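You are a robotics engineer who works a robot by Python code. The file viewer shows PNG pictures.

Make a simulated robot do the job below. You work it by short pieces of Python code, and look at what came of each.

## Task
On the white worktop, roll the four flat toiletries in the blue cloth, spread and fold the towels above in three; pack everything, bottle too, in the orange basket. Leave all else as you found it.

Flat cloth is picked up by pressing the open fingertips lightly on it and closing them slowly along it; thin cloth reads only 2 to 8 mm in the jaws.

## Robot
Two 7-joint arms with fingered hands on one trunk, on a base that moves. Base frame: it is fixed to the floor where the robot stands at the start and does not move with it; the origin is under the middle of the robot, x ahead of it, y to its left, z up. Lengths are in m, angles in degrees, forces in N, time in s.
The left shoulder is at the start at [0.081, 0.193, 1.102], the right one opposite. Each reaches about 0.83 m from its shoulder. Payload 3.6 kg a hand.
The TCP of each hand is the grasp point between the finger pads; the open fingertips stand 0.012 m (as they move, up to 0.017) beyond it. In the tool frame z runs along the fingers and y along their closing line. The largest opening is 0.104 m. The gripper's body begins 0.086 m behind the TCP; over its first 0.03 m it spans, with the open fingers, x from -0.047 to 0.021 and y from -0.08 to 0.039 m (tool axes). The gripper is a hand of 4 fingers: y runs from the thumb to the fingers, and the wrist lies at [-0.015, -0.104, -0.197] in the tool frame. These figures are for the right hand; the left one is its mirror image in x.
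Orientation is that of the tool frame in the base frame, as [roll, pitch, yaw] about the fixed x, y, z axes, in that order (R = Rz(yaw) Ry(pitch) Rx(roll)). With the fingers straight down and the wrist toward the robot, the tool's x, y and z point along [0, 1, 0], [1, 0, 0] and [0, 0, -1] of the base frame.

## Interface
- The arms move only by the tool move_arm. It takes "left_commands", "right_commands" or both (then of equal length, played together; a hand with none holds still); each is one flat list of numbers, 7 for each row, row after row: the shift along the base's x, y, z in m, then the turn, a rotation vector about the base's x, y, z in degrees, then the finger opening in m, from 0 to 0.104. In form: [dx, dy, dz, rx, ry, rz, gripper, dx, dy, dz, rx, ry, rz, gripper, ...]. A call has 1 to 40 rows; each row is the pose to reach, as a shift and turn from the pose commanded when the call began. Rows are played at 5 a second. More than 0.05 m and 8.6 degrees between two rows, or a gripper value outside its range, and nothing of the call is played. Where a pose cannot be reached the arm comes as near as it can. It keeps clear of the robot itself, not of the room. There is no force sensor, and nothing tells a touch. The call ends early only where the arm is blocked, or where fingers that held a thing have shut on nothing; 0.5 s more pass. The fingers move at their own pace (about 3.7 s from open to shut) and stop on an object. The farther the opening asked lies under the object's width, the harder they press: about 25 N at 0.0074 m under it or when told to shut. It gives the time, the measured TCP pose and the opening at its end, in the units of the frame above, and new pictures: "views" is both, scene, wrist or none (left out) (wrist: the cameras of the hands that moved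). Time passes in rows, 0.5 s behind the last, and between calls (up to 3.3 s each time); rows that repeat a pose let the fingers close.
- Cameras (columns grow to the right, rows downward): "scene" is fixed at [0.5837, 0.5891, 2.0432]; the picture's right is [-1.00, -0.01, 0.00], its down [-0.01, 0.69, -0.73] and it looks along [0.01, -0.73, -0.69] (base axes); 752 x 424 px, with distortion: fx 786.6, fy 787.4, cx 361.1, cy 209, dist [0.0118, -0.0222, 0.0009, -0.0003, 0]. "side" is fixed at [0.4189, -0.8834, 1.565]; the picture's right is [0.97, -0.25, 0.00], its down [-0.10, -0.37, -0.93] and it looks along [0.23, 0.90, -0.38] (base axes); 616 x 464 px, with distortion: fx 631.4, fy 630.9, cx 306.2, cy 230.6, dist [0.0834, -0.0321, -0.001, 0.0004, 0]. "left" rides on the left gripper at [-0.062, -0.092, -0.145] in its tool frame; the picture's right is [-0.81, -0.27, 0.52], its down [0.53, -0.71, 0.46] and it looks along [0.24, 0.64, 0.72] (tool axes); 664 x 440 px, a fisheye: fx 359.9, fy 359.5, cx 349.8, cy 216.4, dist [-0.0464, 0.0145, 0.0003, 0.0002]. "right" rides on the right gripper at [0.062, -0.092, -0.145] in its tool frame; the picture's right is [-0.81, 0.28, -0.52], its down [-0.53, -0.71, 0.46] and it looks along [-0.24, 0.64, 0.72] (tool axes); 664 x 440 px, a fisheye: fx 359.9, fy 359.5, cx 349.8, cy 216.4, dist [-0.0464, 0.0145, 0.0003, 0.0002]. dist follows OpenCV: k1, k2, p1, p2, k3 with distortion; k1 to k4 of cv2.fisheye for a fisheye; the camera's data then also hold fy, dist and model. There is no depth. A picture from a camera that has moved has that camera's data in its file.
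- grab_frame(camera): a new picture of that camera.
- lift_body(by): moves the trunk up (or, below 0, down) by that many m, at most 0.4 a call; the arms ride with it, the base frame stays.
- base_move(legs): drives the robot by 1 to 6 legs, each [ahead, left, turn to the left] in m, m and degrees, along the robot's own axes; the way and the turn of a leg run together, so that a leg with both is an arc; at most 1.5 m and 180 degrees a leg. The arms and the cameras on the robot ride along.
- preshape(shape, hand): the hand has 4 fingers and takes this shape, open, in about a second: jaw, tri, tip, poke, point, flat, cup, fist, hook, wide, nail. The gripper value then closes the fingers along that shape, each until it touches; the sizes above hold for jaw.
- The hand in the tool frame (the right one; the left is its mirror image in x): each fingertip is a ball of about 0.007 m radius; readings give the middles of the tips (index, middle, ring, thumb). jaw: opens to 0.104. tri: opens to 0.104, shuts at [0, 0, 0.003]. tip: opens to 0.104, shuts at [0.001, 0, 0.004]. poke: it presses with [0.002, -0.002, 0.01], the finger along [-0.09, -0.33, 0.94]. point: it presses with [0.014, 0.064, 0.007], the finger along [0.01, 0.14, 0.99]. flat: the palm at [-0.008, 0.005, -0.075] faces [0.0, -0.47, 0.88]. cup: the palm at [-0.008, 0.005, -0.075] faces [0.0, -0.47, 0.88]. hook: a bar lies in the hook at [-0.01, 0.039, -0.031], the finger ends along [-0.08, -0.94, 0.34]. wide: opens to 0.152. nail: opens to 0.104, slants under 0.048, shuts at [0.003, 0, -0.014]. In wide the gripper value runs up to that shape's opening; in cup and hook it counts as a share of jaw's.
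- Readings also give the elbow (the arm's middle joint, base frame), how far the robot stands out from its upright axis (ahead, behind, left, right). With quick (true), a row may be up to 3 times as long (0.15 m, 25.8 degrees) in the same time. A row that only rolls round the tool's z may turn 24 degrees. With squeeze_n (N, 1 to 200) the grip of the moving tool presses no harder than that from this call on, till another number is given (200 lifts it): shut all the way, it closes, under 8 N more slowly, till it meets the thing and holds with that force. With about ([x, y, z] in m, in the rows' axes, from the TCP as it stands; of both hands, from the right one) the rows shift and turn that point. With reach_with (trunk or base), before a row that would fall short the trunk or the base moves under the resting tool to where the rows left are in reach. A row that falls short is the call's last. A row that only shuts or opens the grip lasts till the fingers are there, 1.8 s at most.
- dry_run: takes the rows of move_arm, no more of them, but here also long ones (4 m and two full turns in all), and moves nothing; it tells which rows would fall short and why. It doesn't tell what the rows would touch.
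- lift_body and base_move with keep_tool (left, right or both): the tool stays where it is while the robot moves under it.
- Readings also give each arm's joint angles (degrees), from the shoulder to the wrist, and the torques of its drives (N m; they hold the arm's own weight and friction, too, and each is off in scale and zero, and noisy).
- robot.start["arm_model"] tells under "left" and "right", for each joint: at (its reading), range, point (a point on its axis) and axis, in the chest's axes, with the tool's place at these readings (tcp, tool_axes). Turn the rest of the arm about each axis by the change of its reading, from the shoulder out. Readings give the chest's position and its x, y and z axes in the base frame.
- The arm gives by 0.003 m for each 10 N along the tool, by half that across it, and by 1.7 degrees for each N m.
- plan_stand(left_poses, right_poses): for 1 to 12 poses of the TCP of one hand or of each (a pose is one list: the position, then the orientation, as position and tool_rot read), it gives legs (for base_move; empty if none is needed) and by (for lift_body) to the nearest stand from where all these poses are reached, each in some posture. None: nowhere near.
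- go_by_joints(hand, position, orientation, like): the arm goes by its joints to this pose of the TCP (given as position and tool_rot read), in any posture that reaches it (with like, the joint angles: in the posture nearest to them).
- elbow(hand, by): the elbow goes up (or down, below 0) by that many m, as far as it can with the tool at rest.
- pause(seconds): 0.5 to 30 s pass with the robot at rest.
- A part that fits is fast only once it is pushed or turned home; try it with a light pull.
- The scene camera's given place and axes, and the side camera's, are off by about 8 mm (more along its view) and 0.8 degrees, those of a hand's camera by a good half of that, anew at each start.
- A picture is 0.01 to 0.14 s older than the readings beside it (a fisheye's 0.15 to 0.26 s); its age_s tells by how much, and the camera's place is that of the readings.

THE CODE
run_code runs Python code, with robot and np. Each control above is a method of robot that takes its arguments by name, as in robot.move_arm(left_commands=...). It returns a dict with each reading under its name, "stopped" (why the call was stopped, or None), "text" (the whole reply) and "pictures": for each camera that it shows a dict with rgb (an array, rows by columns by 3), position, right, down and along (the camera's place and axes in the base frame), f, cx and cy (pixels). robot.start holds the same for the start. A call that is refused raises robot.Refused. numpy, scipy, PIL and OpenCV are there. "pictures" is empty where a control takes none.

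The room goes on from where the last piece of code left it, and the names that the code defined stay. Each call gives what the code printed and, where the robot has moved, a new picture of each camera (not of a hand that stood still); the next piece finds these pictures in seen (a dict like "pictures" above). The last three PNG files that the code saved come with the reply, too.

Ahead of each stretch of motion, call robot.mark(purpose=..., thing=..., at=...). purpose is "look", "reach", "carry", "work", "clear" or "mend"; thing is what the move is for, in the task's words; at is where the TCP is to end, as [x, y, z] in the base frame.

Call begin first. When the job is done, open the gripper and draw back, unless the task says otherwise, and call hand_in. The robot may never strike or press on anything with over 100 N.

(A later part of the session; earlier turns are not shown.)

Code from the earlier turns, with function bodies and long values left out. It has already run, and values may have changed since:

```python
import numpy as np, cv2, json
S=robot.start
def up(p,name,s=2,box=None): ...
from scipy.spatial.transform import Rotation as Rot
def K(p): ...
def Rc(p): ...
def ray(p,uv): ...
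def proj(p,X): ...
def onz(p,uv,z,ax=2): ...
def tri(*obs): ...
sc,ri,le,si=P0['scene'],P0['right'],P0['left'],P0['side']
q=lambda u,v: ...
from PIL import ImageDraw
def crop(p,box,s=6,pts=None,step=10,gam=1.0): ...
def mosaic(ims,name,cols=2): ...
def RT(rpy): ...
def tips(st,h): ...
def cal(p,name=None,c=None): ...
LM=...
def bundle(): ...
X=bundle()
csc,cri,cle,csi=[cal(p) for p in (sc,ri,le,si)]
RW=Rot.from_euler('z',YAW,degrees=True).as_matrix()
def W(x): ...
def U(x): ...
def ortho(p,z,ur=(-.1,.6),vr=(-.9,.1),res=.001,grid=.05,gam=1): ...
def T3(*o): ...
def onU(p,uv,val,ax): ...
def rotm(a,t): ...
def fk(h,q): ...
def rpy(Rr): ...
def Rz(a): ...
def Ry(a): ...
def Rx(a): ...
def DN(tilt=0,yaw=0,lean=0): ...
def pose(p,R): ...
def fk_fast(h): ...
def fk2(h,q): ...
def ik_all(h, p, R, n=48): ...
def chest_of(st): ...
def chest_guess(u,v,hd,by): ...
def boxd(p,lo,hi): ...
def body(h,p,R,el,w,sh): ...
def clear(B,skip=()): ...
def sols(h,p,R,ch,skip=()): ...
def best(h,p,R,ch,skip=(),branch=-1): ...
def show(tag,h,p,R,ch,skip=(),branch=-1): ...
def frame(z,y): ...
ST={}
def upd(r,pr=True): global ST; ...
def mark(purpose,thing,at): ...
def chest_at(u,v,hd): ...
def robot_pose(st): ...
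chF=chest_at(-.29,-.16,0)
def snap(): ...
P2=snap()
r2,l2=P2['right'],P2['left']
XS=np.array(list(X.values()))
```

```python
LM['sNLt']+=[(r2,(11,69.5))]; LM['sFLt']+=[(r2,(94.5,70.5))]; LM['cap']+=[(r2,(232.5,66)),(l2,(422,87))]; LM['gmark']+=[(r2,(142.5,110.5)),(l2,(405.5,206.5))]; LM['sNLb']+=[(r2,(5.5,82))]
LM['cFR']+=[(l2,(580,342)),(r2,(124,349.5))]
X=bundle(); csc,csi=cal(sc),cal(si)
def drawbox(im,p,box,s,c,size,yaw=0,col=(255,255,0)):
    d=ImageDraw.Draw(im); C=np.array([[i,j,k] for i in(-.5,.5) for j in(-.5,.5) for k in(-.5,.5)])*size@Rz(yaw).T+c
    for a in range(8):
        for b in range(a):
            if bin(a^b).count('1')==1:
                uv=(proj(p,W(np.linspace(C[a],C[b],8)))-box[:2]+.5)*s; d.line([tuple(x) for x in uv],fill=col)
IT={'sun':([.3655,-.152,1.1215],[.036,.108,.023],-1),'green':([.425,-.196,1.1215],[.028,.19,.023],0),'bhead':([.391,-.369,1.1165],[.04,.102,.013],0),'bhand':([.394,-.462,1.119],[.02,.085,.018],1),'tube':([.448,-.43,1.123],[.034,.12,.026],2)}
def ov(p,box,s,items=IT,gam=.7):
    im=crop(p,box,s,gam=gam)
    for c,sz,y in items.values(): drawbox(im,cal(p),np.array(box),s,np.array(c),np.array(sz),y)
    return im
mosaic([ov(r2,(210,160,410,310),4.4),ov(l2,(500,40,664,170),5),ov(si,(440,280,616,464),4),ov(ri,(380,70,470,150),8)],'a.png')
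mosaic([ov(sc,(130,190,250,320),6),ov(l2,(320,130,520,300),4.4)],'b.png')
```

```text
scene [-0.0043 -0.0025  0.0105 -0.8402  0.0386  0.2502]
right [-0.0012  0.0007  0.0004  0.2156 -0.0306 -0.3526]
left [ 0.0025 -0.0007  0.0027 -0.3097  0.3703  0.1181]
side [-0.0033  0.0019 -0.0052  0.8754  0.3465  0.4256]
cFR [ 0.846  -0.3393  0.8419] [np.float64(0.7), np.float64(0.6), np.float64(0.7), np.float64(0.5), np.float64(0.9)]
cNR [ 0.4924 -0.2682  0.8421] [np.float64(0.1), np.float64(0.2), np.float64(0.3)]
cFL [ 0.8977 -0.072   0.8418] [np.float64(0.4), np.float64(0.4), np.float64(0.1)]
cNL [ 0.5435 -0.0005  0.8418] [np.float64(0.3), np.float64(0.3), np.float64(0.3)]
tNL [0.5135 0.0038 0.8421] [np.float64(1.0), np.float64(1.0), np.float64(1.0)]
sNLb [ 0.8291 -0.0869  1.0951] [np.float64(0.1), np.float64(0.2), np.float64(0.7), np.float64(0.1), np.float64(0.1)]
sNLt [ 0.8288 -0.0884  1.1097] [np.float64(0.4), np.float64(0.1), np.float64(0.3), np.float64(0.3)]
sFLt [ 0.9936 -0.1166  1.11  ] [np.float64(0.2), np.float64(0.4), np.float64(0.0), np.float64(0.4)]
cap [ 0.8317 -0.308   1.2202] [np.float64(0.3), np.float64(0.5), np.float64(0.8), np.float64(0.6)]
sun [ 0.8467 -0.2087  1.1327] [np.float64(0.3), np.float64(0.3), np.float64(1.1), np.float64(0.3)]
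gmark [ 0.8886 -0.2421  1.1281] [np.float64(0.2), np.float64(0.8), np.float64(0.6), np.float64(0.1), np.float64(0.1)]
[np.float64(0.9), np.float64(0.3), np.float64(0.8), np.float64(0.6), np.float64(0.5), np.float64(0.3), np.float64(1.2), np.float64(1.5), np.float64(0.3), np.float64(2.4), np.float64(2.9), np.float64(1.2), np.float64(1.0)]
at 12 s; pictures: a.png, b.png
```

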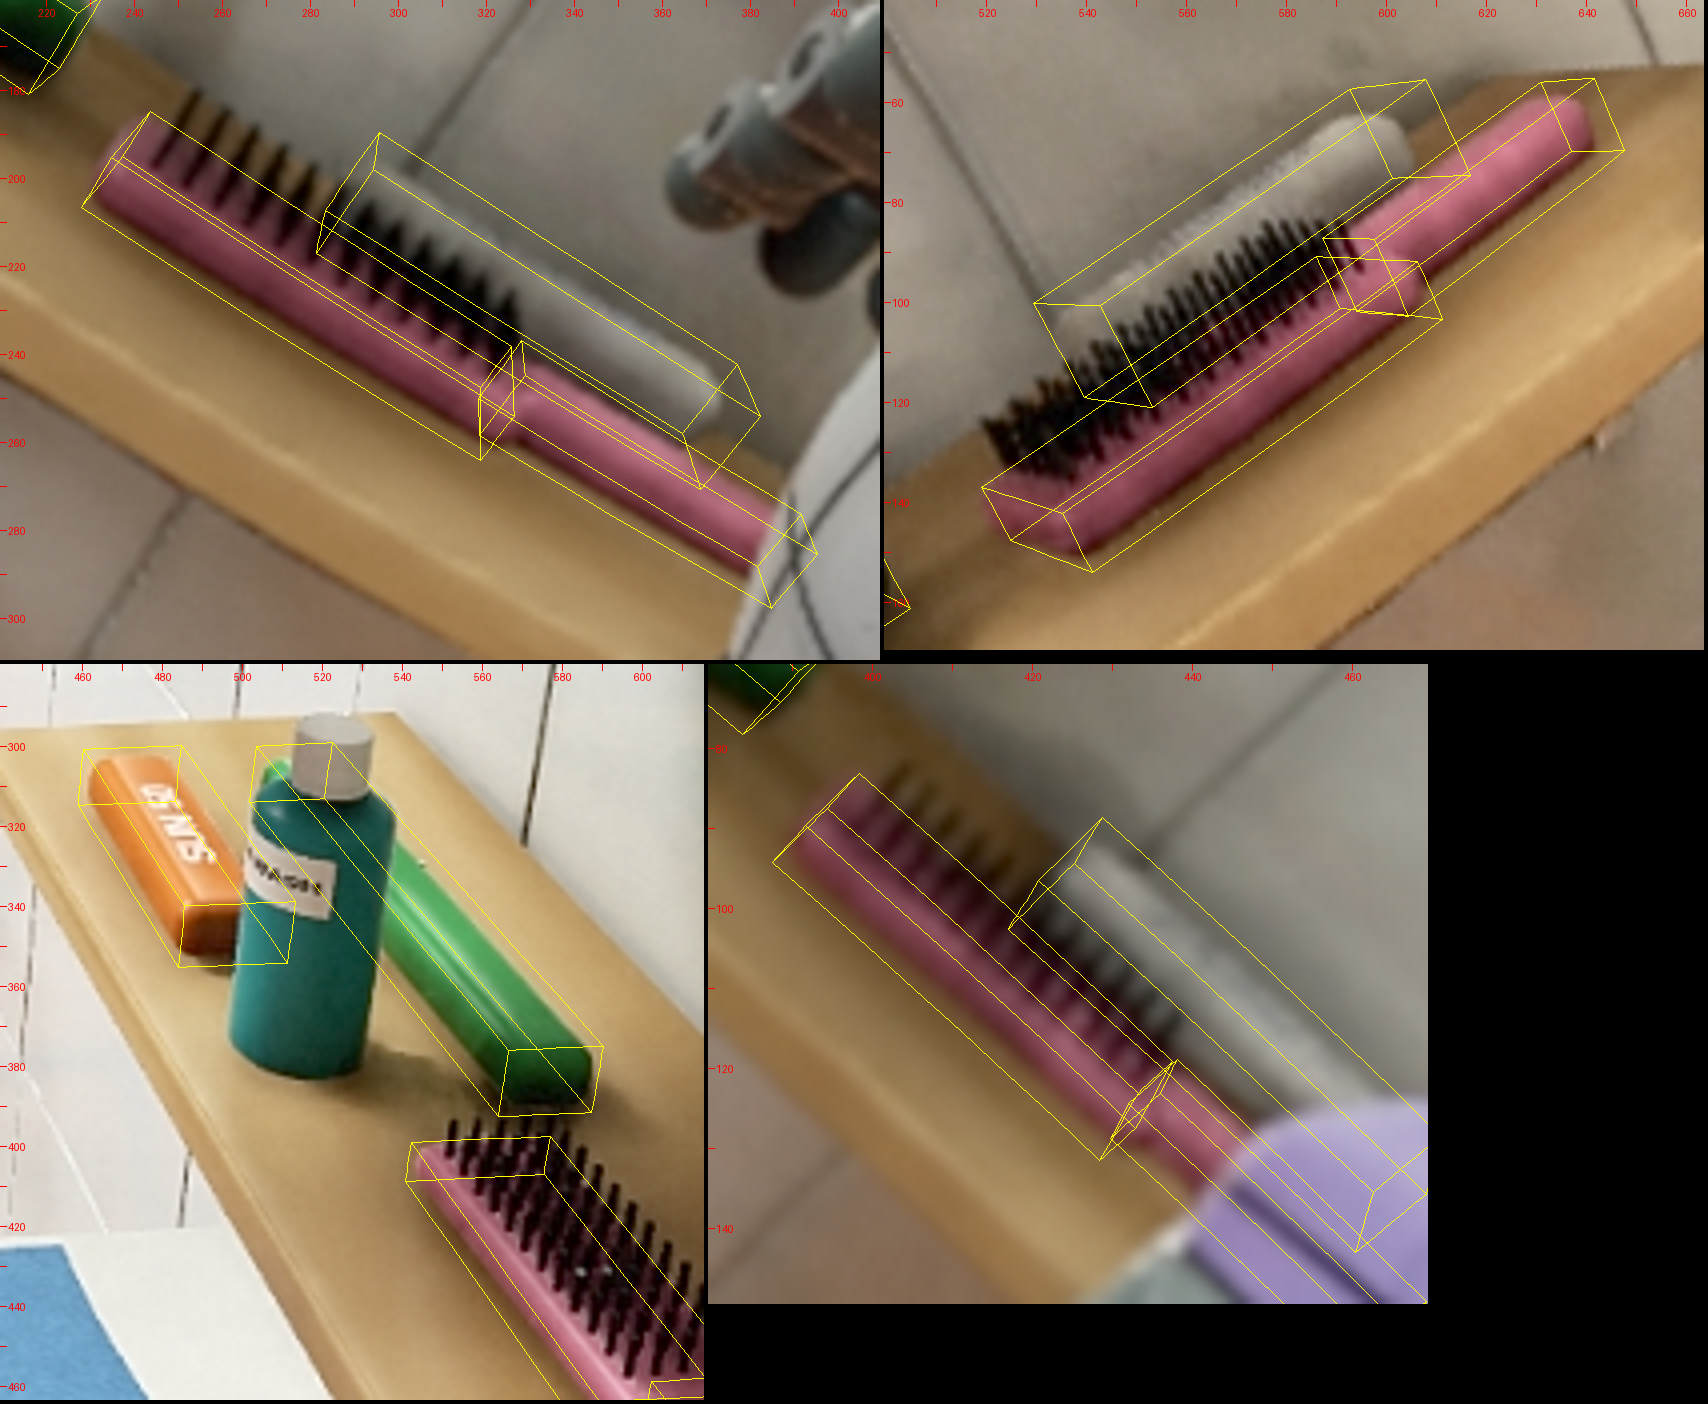

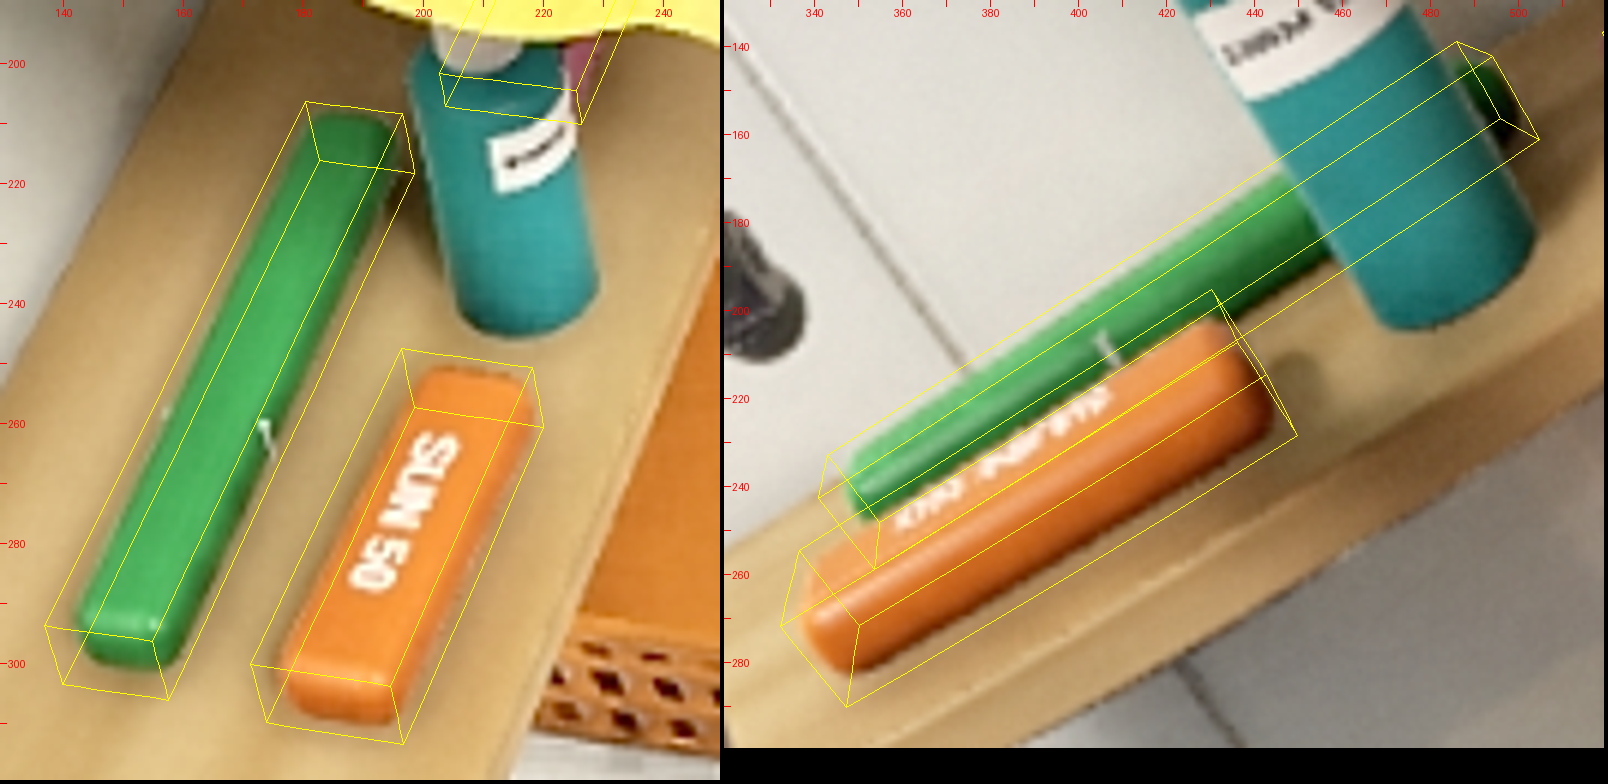

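```python
from scipy.interpolate import PchipInterpolator
from scipy.spatial.transform import Slerp
CMD={}
def meas(h): return U(ST[h+'_position']),RW.T@RT(ST[h+'_tool_rot'])
def sync(h,g=None):
    p,R=meas(h); CMD[h]=[p,R,ST[h+'_opening'] if g is None else g]
sync('left',.104);sync('right',.104)
def ang(A,B): return np.degrees(np.linalg.norm(Rot.from_matrix(A.T@B).as_rotvec()))
def plan(L=None,R=None,v=.03,w=6.5):
    # waypoints: (p,R,g[,min rows]); None keeps the value before
    Wp={h:x for h,x in (('left',L),('right',R)) if x}
    n=max(len(x) for x in Wp.values()); F={}; mr=np.ones(n)
    for h,x in Wp.items():
        f=[list(CMD[h])]
        for i in range(n):
            e=x[i] if i<len(x) and x[i] is not None else (None,None,None)
            f.append([np.array(e[0],float) if e[0] is not None else f[-1][0],e[1] if e[1] is not None else f[-1][1],e[2] if e[2] is not None else f[-1][2]])
            if len(e)>3: mr[i]=max(mr[i],e[3])
        F[h]=f
    dur=np.array([max([mr[i]]+[max(np.linalg.norm(f[i+1][0]-f[i][0])/v,ang(f[i][1],f[i+1][1])/w) for f in F.values()]) for i in range(n)])
    for k in range(30):
        t=np.r_[0,np.cumsum(np.ceil(dur-0.15))]; ts=np.arange(1,t[-1]+1); out={}; bad=set()
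        for h,f in F.items():
            tt=np.r_[-2,t,t[-1]+2]; ff=[f[0]]+f+[f[-1]]
            P=PchipInterpolator(tt,np.array([a[0] for a in ff]))(ts); G=np.interp(ts,t,[a[2] for a in f])
            Rs=Slerp(t,Rot.from_matrix(np.array([a[1] for a in f])))(ts).as_matrix()
            out[h]=[(P[i],Rs[i],G[i]) for i in range(len(ts))]; prev=f[0]
            for i,a in enumerate(out[h]):
                if np.linalg.norm(a[0]-prev[0])>.048 or ang(a[1],prev[1])>8.3: bad.add(np.searchsorted(t,ts[i])-1)
                prev=a
        if not bad: return out
        for b in bad: dur[b]=np.ceil(dur[b]-.15)+1
    raise Exception('plan')
def rows_of(h,seq,base=None):
    p0,R0,_=base or CMD[h]; r=[]
    for p,R,g in seq: r+=list(RW@(p-p0))+list(RW@Rot.from_matrix(R@R0.T).as_rotvec(degrees=True))+[float(np.clip(g,0,.152))]
    return [float(x) for x in r]
def dry(out):
    n=len(next(iter(out.values()))); idx=np.unique(np.linspace(0,n-1,min(n,40)).round().astype(int))
    r=robot.dry_run(**{h+'_commands':rows_of(h,[s[i] for i in idx]) for h,s in out.items()})
    ok='would fall short' not in r['text'] or 'no row' in r['text']
    return r['text']
def play(out,pr=True,**kw):
    n=len(next(iter(out.values()))); k=int(np.ceil(n/40)); e=np.linspace(0,n,k+1).round().astype(int)
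    for a,b in zip(e[:-1],e[1:]):
        r=robot.move_arm(**{h+'_commands':rows_of(h,s[a:b]) for h,s in out.items()},**kw)
        upd(r,pr and b==n)
        bad=False
        for h,s in out.items():
            CMD[h]=list(s[b-1]); p,R=meas(h); err=np.linalg.norm(p-CMD[h][0])
            if err>.004 or ang(R,CMD[h][1])>2.5: print('  off',h,(p-CMD[h][0]).round(4),round(ang(R,CMD[h][1]),1))
            if err>.015 or ang(R,CMD[h][1])>8: bad=True
        if r.get('stopped') or bad: print(r['text']); raise Exception('stopped')
    return r
def go(L=None,R=None,v=.03,w=6.5,check=True,pr=True,**kw):
    out=plan(L,R,v,w)
    if check:
        t=dry(out)
        if 'would fall short:' in t and 'none' not in t.split('\n')[0]: print(t); raise Exception('dry')
    return play(out,pr,**kw)
def rtips(h): return U(tips(ST,h))
out=plan([([.32,-.153,1.168],DN(18),.06),([.364,-.155,1.152],DN(6),.05)],[([.33,-.43,1.168],DN(16),.045),([.393,-.44,1.152],DN(3),.034)])
print(len(out['left']),dry(out))
```

```text
7 every row is in reach
left fingertips at the last pose, as now bent (base frame): [[0.903, -0.227, 1.155], [0.907, -0.211, 1.154], [0.911, -0.194, 1.158], [0.789, -0.202, 1.144]]
right fingertips at the last pose, as now bent (base frame): [[0.885, -0.501, 1.152], [0.884, -0.518, 1.151], [0.88, -0.535, 1.155], [0.769, -0.487, 1.147]]
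at 12 s; pictures: scene, side
```

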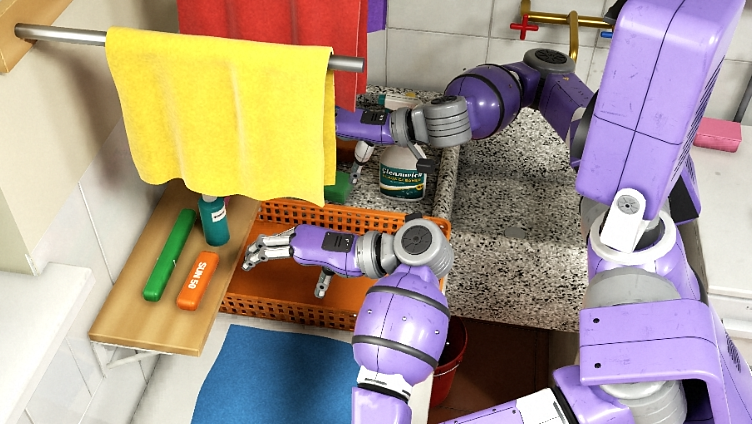

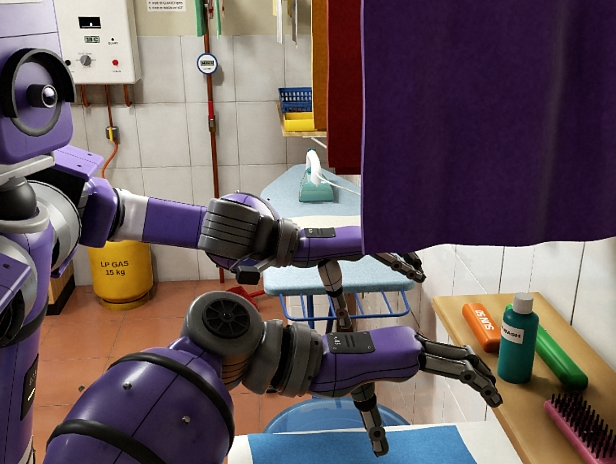

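```python
def go(L=None,R=None,v=.03,w=6.5,check=True,pr=True,**kw):
    out=plan(L,R,v,w)
    if check:
        t=dry(out)
        if 'every row is in reach' not in t: print(t); raise Exception('dry')
    return play(out,pr,**kw)
mark('reach','sun cream and hairbrush',[.364,-.155,1.126])
go([([.32,-.153,1.168],DN(18),.06,7),([.364,-.155,1.152],DN(6),.05,5)],[([.33,-.43,1.168],DN(16),.05),([.393,-.44,1.152],DN(3),.034)])
for h in ('left','right'): print(ST[h+'_fingertips'],rtips(h))
```

```text
left joints allow a turn about the tool's z of : [80.0, -60.0]
right joints allow a turn about the tool's z of : [70.0, -40.0]
left [ 0.3644 -0.1555  1.1517] z [ 0.1  -0.   -0.99] y [ 0.99 -0.    0.1 ] open 0.0493 q [97, 10, -55, 73, 34, -89, 46] el [0.06 0.05 1.22]
right [ 0.3939 -0.4403  1.152 ] z [ 0.05  0.   -1.  ] y [1.   0.   0.05] open 0.0319 q [101, 36, -57, 63, 57, -75, 20] el [ 0.02 -0.53  1.24]
[[-0.0063, 0.0322, 0.0049], [0.012, 0.0308, 0.0041], [0.0266, 0.0332, 0.0013], [0.0001, -0.0324, 0.0031]] [[ 0.3969 -0.1618  1.1501]
 [ 0.3955 -0.1435  1.1508]
 [ 0.3976 -0.1289  1.1538]
 [ 0.3325 -0.1554  1.1453]]
[[0.0062, 0.0235, 0.0046], [-0.0104, 0.0241, 0.0042], [-0.0269, 0.0238, 0.0002], [-0.0001, -0.0258, 0.0033]] [[ 0.4176 -0.434   1.1486]
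 [ 0.4182 -0.4506  1.1491]
 [ 0.4177 -0.4671  1.153 ]
 [ 0.3683 -0.4404  1.1474]]
at 15 s; pictures: scene, right, left, side
```

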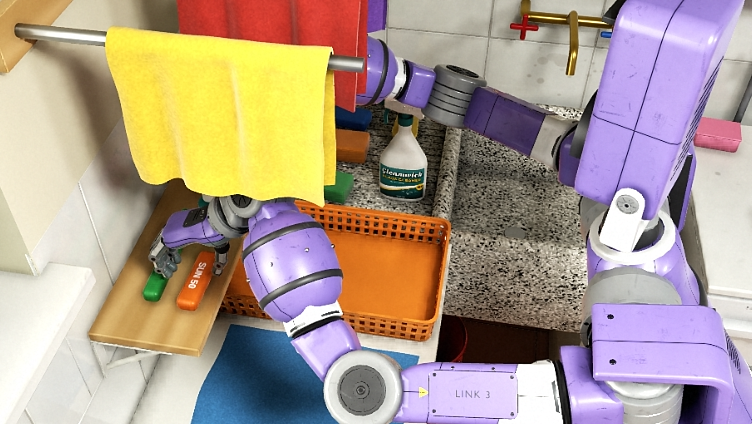

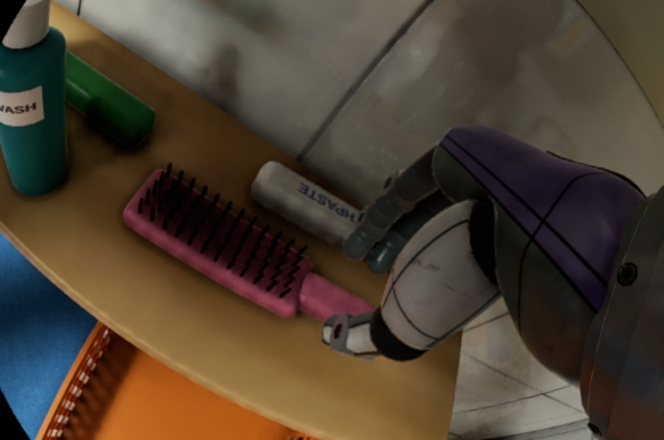

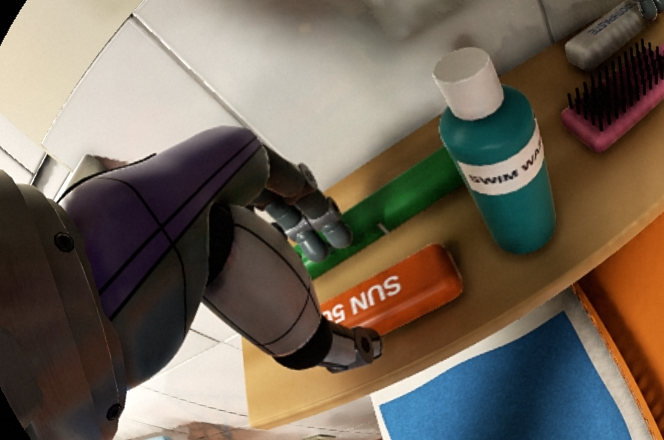

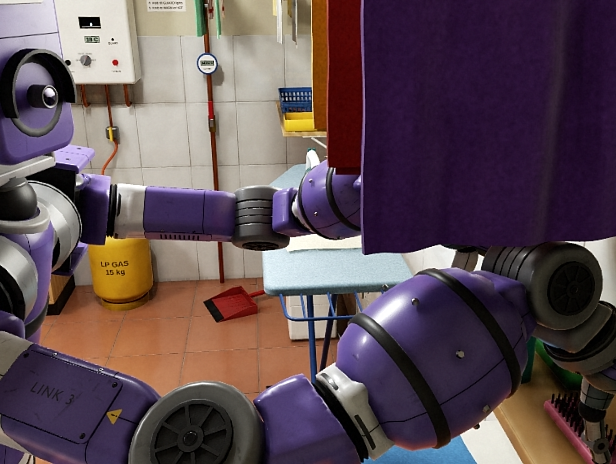

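```python
P3=snap()
IT={'sun':([.364,-.153,1.121],[.033,.105,.022],-1),'green':([.4235,-.197,1.121],[.026,.187,.022],0),'bhead':([.391,-.369,1.116],[.038,.102,.012],1),'bhand':([.393,-.46,1.117],[.018,.08,.014],1),'tube':([.446,-.428,1.1215],[.032,.118,.023],2)}
mosaic([ov(P3['right'],(100,130,420,370),3,IT,.6),ov(P3['left'],(280,120,500,380),3,IT)],'a.png')
```

```text
at 15 s; pictures: a.png
```

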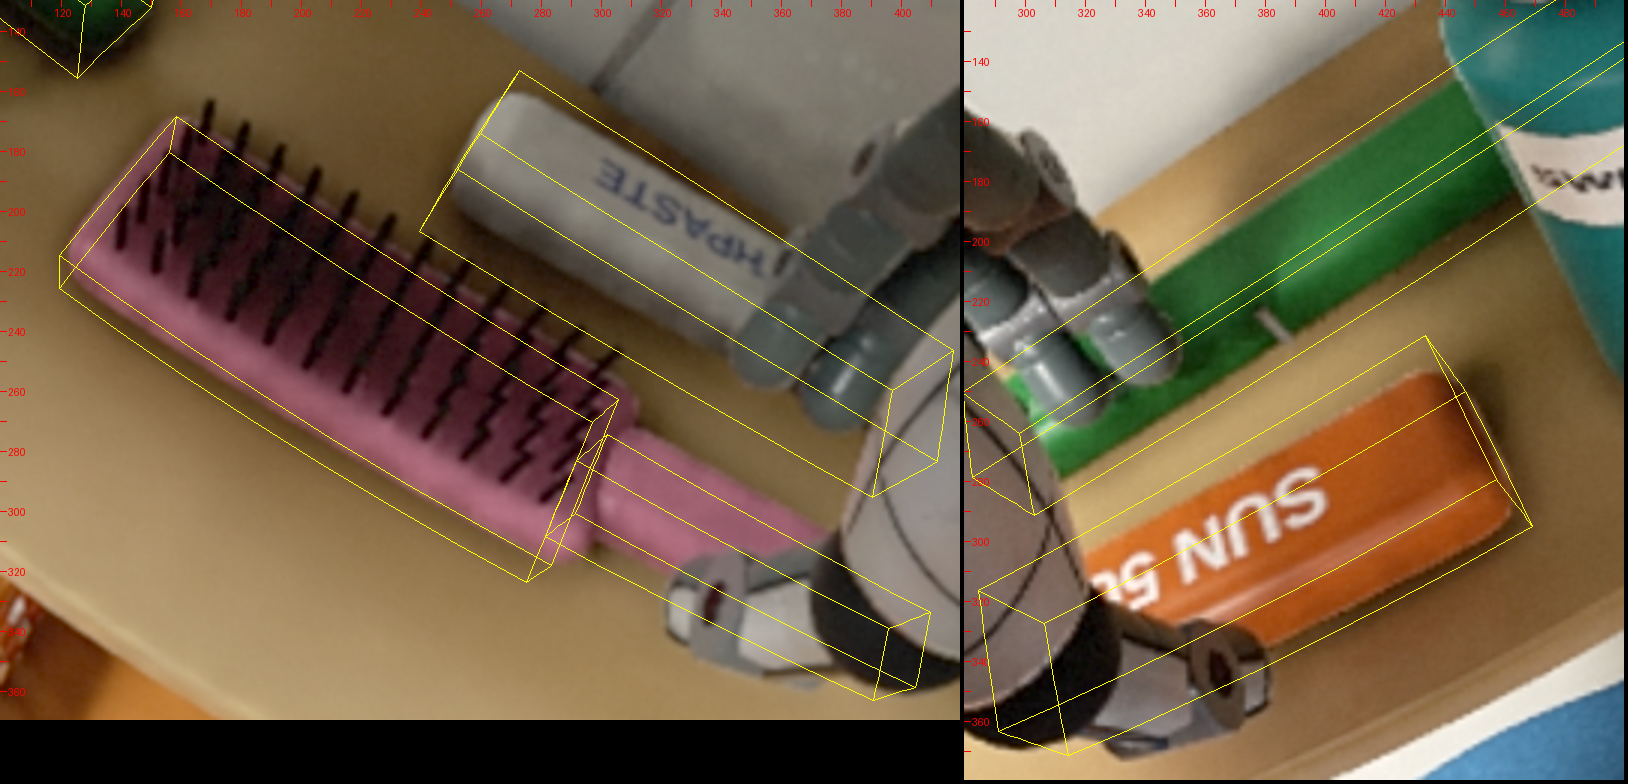

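```python
go([([.3635,-.155,1.1255],DN(5,-1),.05,4),(None,None,0.0,1),(None,None,0.0,2)],[([.3955,-.444,1.1225],DN(2,2),.034,4),(None,None,0.0,1),(None,None,0.0,2)],squeeze_n=10)
for h in ('left','right'): print(rtips(h))
```

```text
left joints allow a turn about the tool's z of : [80.0, -60.0]
right joints allow a turn about the tool's z of : [80.0, -40.0]
left [ 0.3644 -0.1555  1.1252] z [ 0.09 -0.   -1.  ] y [ 1.   -0.02  0.09] open 0.0273 q [94, 11, -55, 73, 34, -87, 46] el [0.06 0.06 1.2 ]
right [ 0.396  -0.4446  1.1222] z [ 0.03 -0.   -1.  ] y [1.   0.03 0.03] open 0.0157 q [98, 36, -57, 62, 58, -72, 17] el [ 0.02 -0.53  1.23]
[[ 0.3843 -0.1626  1.1234]
 [ 0.3857 -0.1448  1.1226]
 [ 0.3838 -0.1278  1.1273]
 [ 0.3421 -0.1556  1.1201]]
[[ 0.4108 -0.4379  1.1191]
 [ 0.4104 -0.4551  1.1186]
 [ 0.4103 -0.4727  1.1225]
 [ 0.3784 -0.4438  1.1186]]
at 18 s; pictures: scene, right, left, side
```

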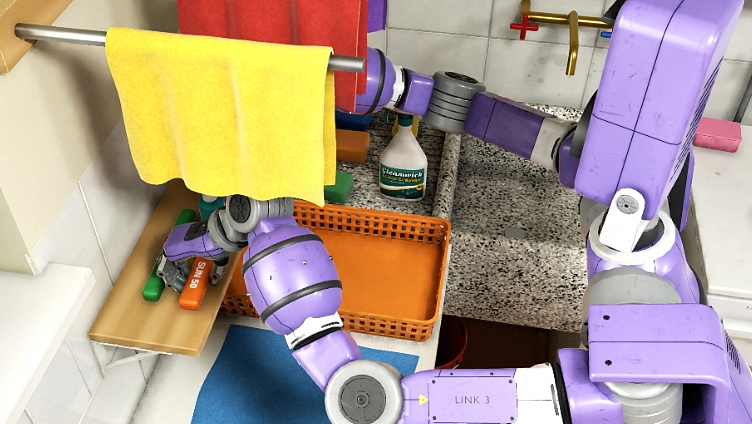

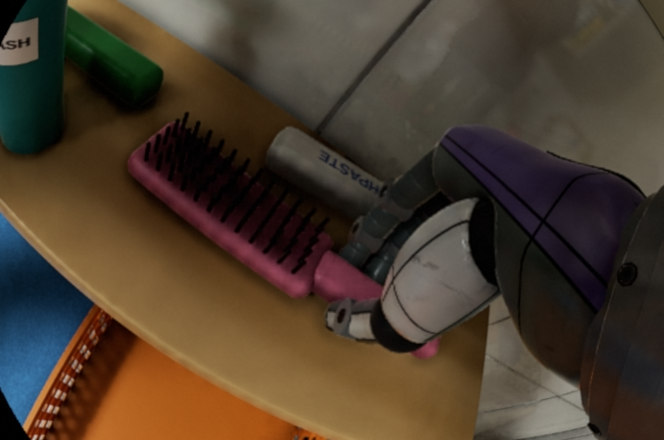

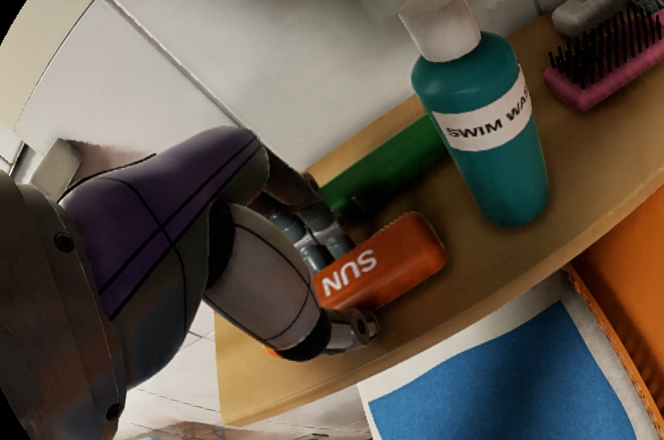

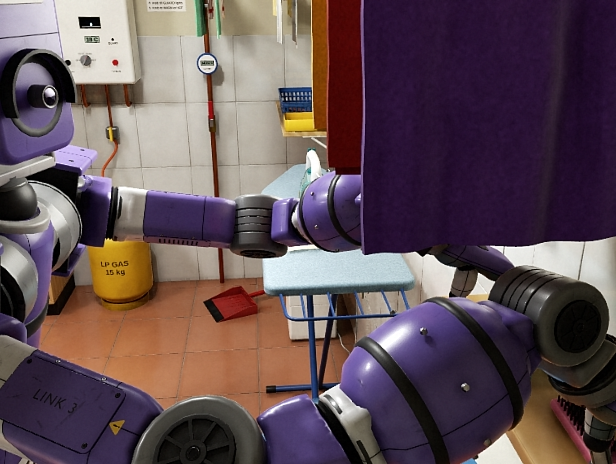

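```python
mark('carry','sun cream and hairbrush to the blue cloth',[.225,-.11,.86])
go([([.358,-.153,1.15],DN(9),None,3),([.27,-.135,1.145],DN(26),None),([.228,-.113,1.0],DN(16),None),([.225,-.11,.885],DN(6,-1),None),([.225,-.11,.861],DN(5,-1),None,3)],
   [([.388,-.444,1.148],DN(7,2),None),([.275,-.44,1.145],DN(26),None),([.225,-.42,1.05],DN(18),None),([.205,-.40,.99],DN(10),None),([.2,-.39,.98],DN(8),None)])
```

```text
left joints allow a turn about the tool's z of : [160.0, -150.0]
right joints allow a turn about the tool's z of : [110.0, -220.0]
left [ 0.2257 -0.1106  0.8608] z [ 0.08 -0.   -1.  ] y [ 1.   -0.01  0.08] open 0.0278 q [62, 30, -71, 101, 12, -74, 69] el [-0.04  0.16  1.06]
right [ 0.2009 -0.3897  0.9794] z [ 0.13  0.   -0.99] y [ 0.99 -0.    0.13] open 0.0151 q [65, 62, -60, 123, 31, -68, 62] el [-0.12 -0.62  1.16]
at 22 s; pictures: scene, right, left, side
```

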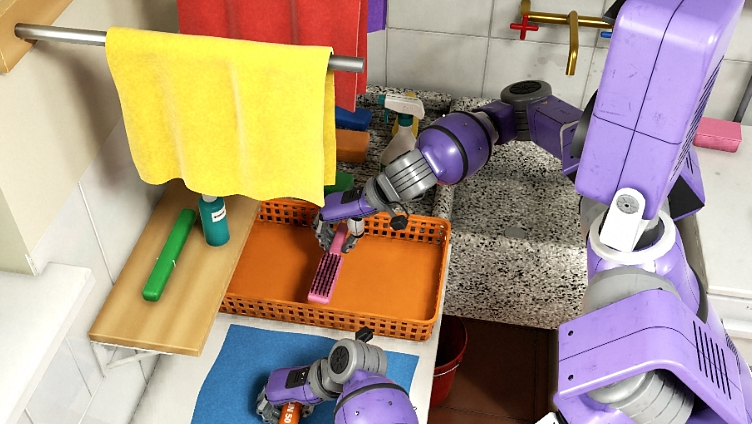

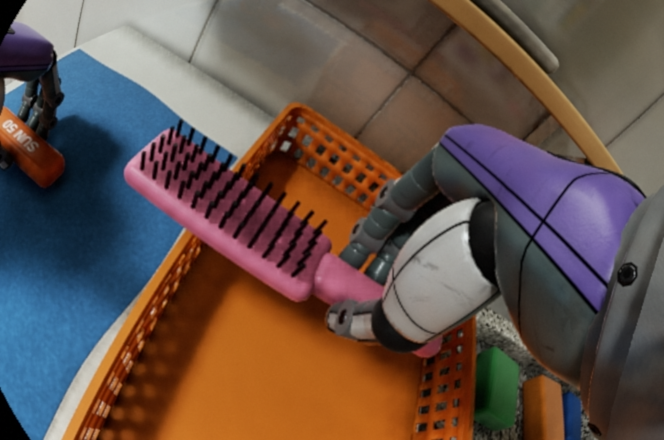

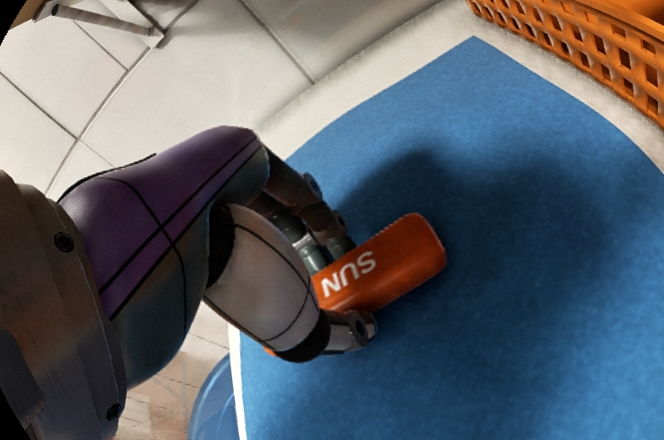

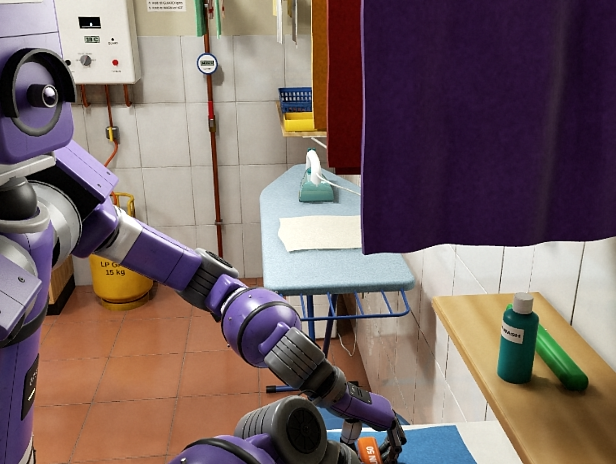

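```python
mark('carry','sun cream onto the blue cloth',[.225,-.11,.859])
go([([.225,-.11,.859],None,None,1),(None,None,.044,1)],pr=False)
P4=snap()
mark('carry','hairbrush to the blue cloth; left hand on to the toothbrush case',[.187,-.18,.88])
go([([.225,-.11,.90],DN(6),.044,3),([.232,-.105,1.03],DN(20),None),([.27,-.13,1.158],DN(28),None),([.37,-.175,1.16],DN(12),None),([.4235,-.183,1.15],DN(6),None)],
   [None,([.195,-.375,.97],DN(7),None),([.19,-.31,.95],DN(5),None),([.187,-.21,.91],DN(3,1),None),([.187,-.18,.88],DN(2,2),None)])
```

```text
left joints allow a turn about the tool's z of : [160.0, -150.0]
left joints allow a turn about the tool's z of : [40.0, -20.0]
right joints allow a turn about the tool's z of : [50.0, -210.0]
left [ 0.4239 -0.1833  1.15  ] z [ 0.1  -0.   -0.99] y [ 0.99 -0.    0.1 ] open 0.0418 q [105, -3, -58, 41, 36, -74, 38] el [ 0.07 -0.02  1.26]
right [ 0.1873 -0.1801  0.8794] z [ 0.03 -0.   -1.  ] y [1.   0.03 0.03] open 0.0151 q [64, 25, -73, 106, 14, -83, 71] el [-0.03 -0.47  1.06]
at 28 s; pictures: scene, right, left, side
```

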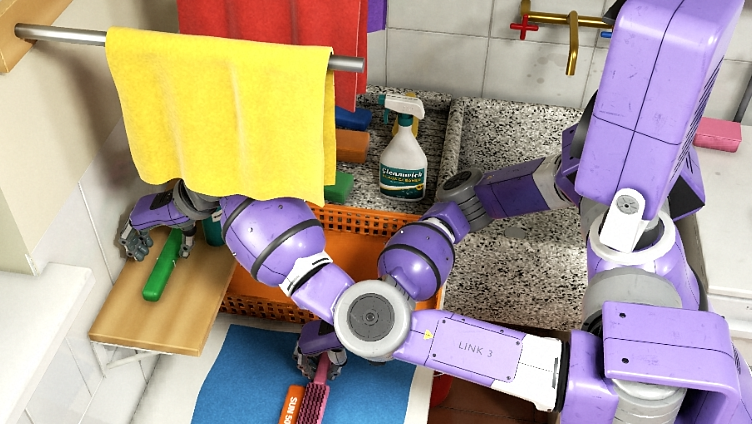

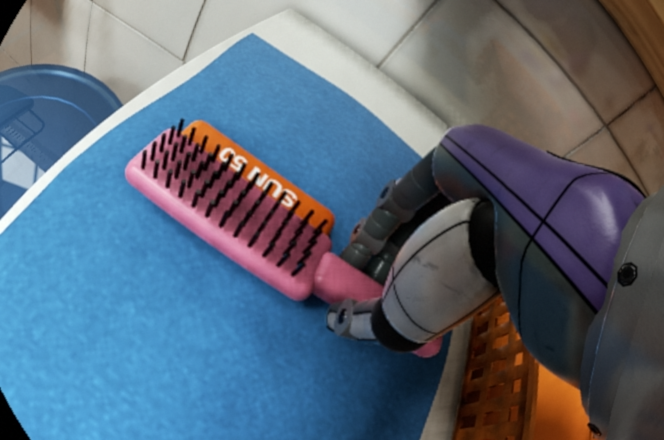

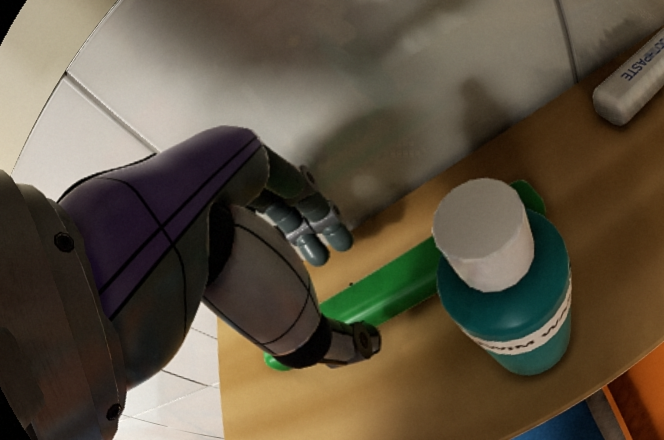

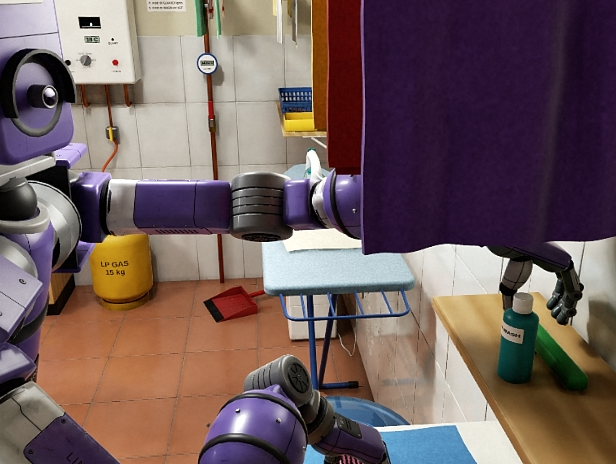

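```python
P5=snap()
IT2={'sun':([.225,-.108,.854],[.03,.105,.022],-1),'bhead':([.184,-.108,.873],[.037,.104,.012],3),'green':([.4235,-.197,1.121],[.025,.187,.022],0)}
mosaic([ov(P5['right'],(100,100,420,370),3,IT2),ov(P5['scene'],(250,340,370,424),6,IT2),ov(P5['left'],(250,160,560,390),2.5,IT2),crop(P5['side'],(480,230,600,400),4)],'a.png')
```

```text
at 28 s; pictures: a.png
```

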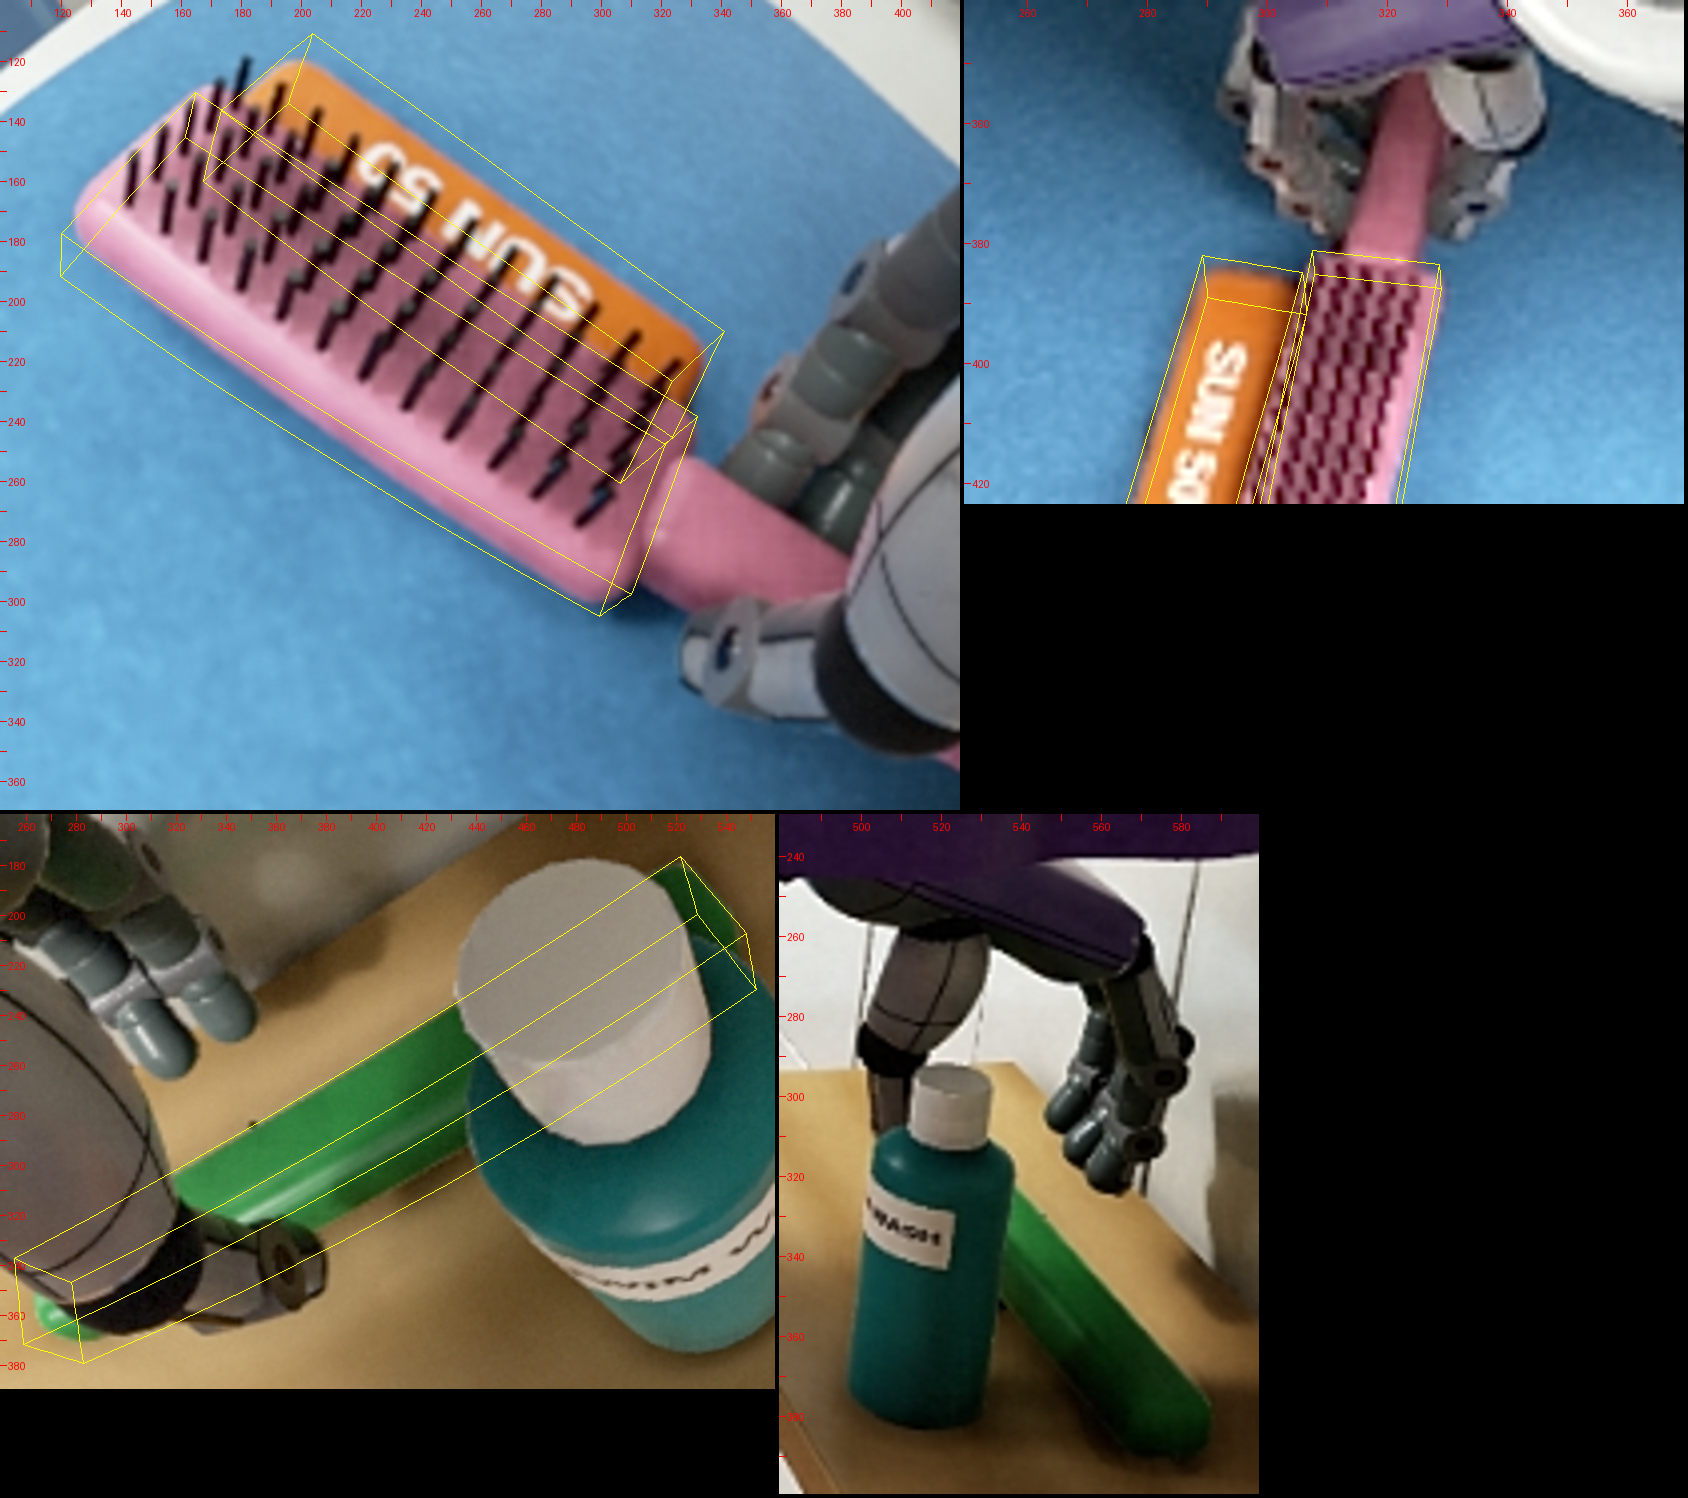

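```python
mark('carry','hairbrush onto the cloth; grasp the toothbrush case',[.191,-.18,.856])
go([([.4235,-.183,1.135],DN(5),.044,3),([.4235,-.183,1.1255],DN(5),.044,2),(None,None,0,1),(None,None,0,2)],
   [([.1895,-.18,.864],DN(2,0),None),([.1915,-.18,.8555],DN(2,-1),None),(None,None,.032),(None,None,.032)],squeeze_n=10)
```

```text
left joints allow a turn about the tool's z of : [40.0, -20.0]
right joints allow a turn about the tool's z of : [60.0, -170.0]
left [ 0.4242 -0.1833  1.1254] z [ 0.09 -0.   -1.  ] y [ 1.   -0.    0.09] open 0.02 q [106, -1, -66, 40, 43, -70, 41] el [ 0.07 -0.01  1.26]
right [ 0.1919 -0.1805  0.8558] z [ 0.03 -0.   -1.  ] y [ 1.   -0.02  0.03] open 0.0328 q [62, 23, -74, 102, 12, -82, 73] el [-0.03 -0.46  1.05]
at 31 s; pictures: scene, right, left, side
```

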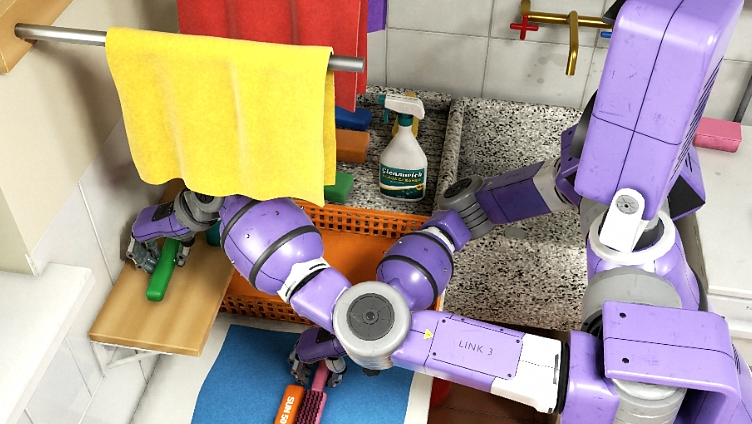

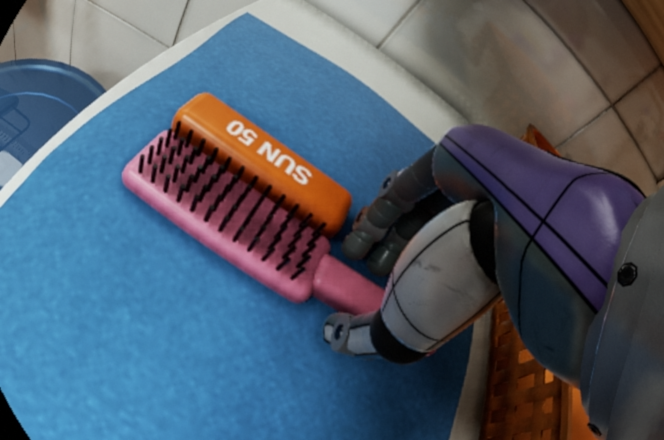

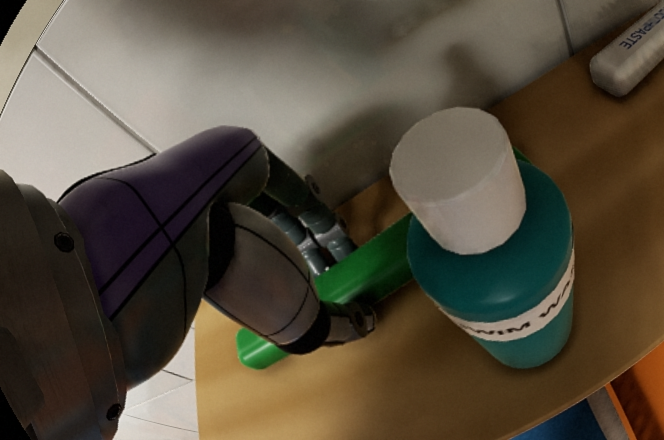

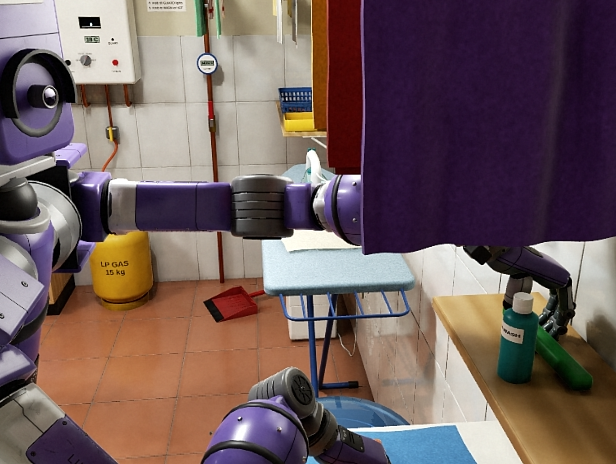

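```python
P6=snap()
for tag,uv,v in (('idx knuckle',(581.5,294),-.1896),('idx dist',(574,312),-.1896),('mid knuckle',(584,287),-.172),('idx tip',(564,319.5),-.1896)):
    print(tag,onU(csi,uv,v,1)-[.4239,-.1833,1.15])
for tag,uv,v in (('open mid knuckle',(196.5,149),0.001),('open mid dist',(198.5,168),0.001),('idx tip',(190,180.5),-0.004)):
    print(tag,onU(csi,uv,v,1)-U(S['left_position']))
print('spray top',T3((csc,(405,98)),(cri,(494,355))))
mosaic([ov(P6['left'],(200,120,560,390),2.5,{'green':([.4235,-.197,1.121],[.023,.187,.022],3)}),ov(P6['scene'],(120,200,240,320),5,{'green':([.4235,-.197,1.121],[.023,.187,.022],3)}),ov(P6['right'],(100,70,420,370),2.5,{'sun':([.225,-.108,.852],[.03,.105,.022],-1),'bhead':([.1905,-.108,.847],[.037,.104,.012],-1),'br':([.1905,-.108,.861],[.028,.09,.016],-1)})],'a.png')
```

```text
idx knuckle [ 0.0489 -0.0063  0.0352]
idx dist [ 0.0429 -0.0063  0.0092]
mid knuckle [0.0611 0.0113 0.036 ]
idx tip [ 0.0311 -0.0063 -0.0014]
open mid knuckle [0.0705 0.0103 0.0417]
open mid dist [0.0714 0.0103 0.0137]
idx tip [ 0.0584  0.0053 -0.0033]
spray top (array([ 0.1255, -0.7654,  1.0426]), array([0.0079, 0.0079]))
at 31 s; pictures: a.png
```

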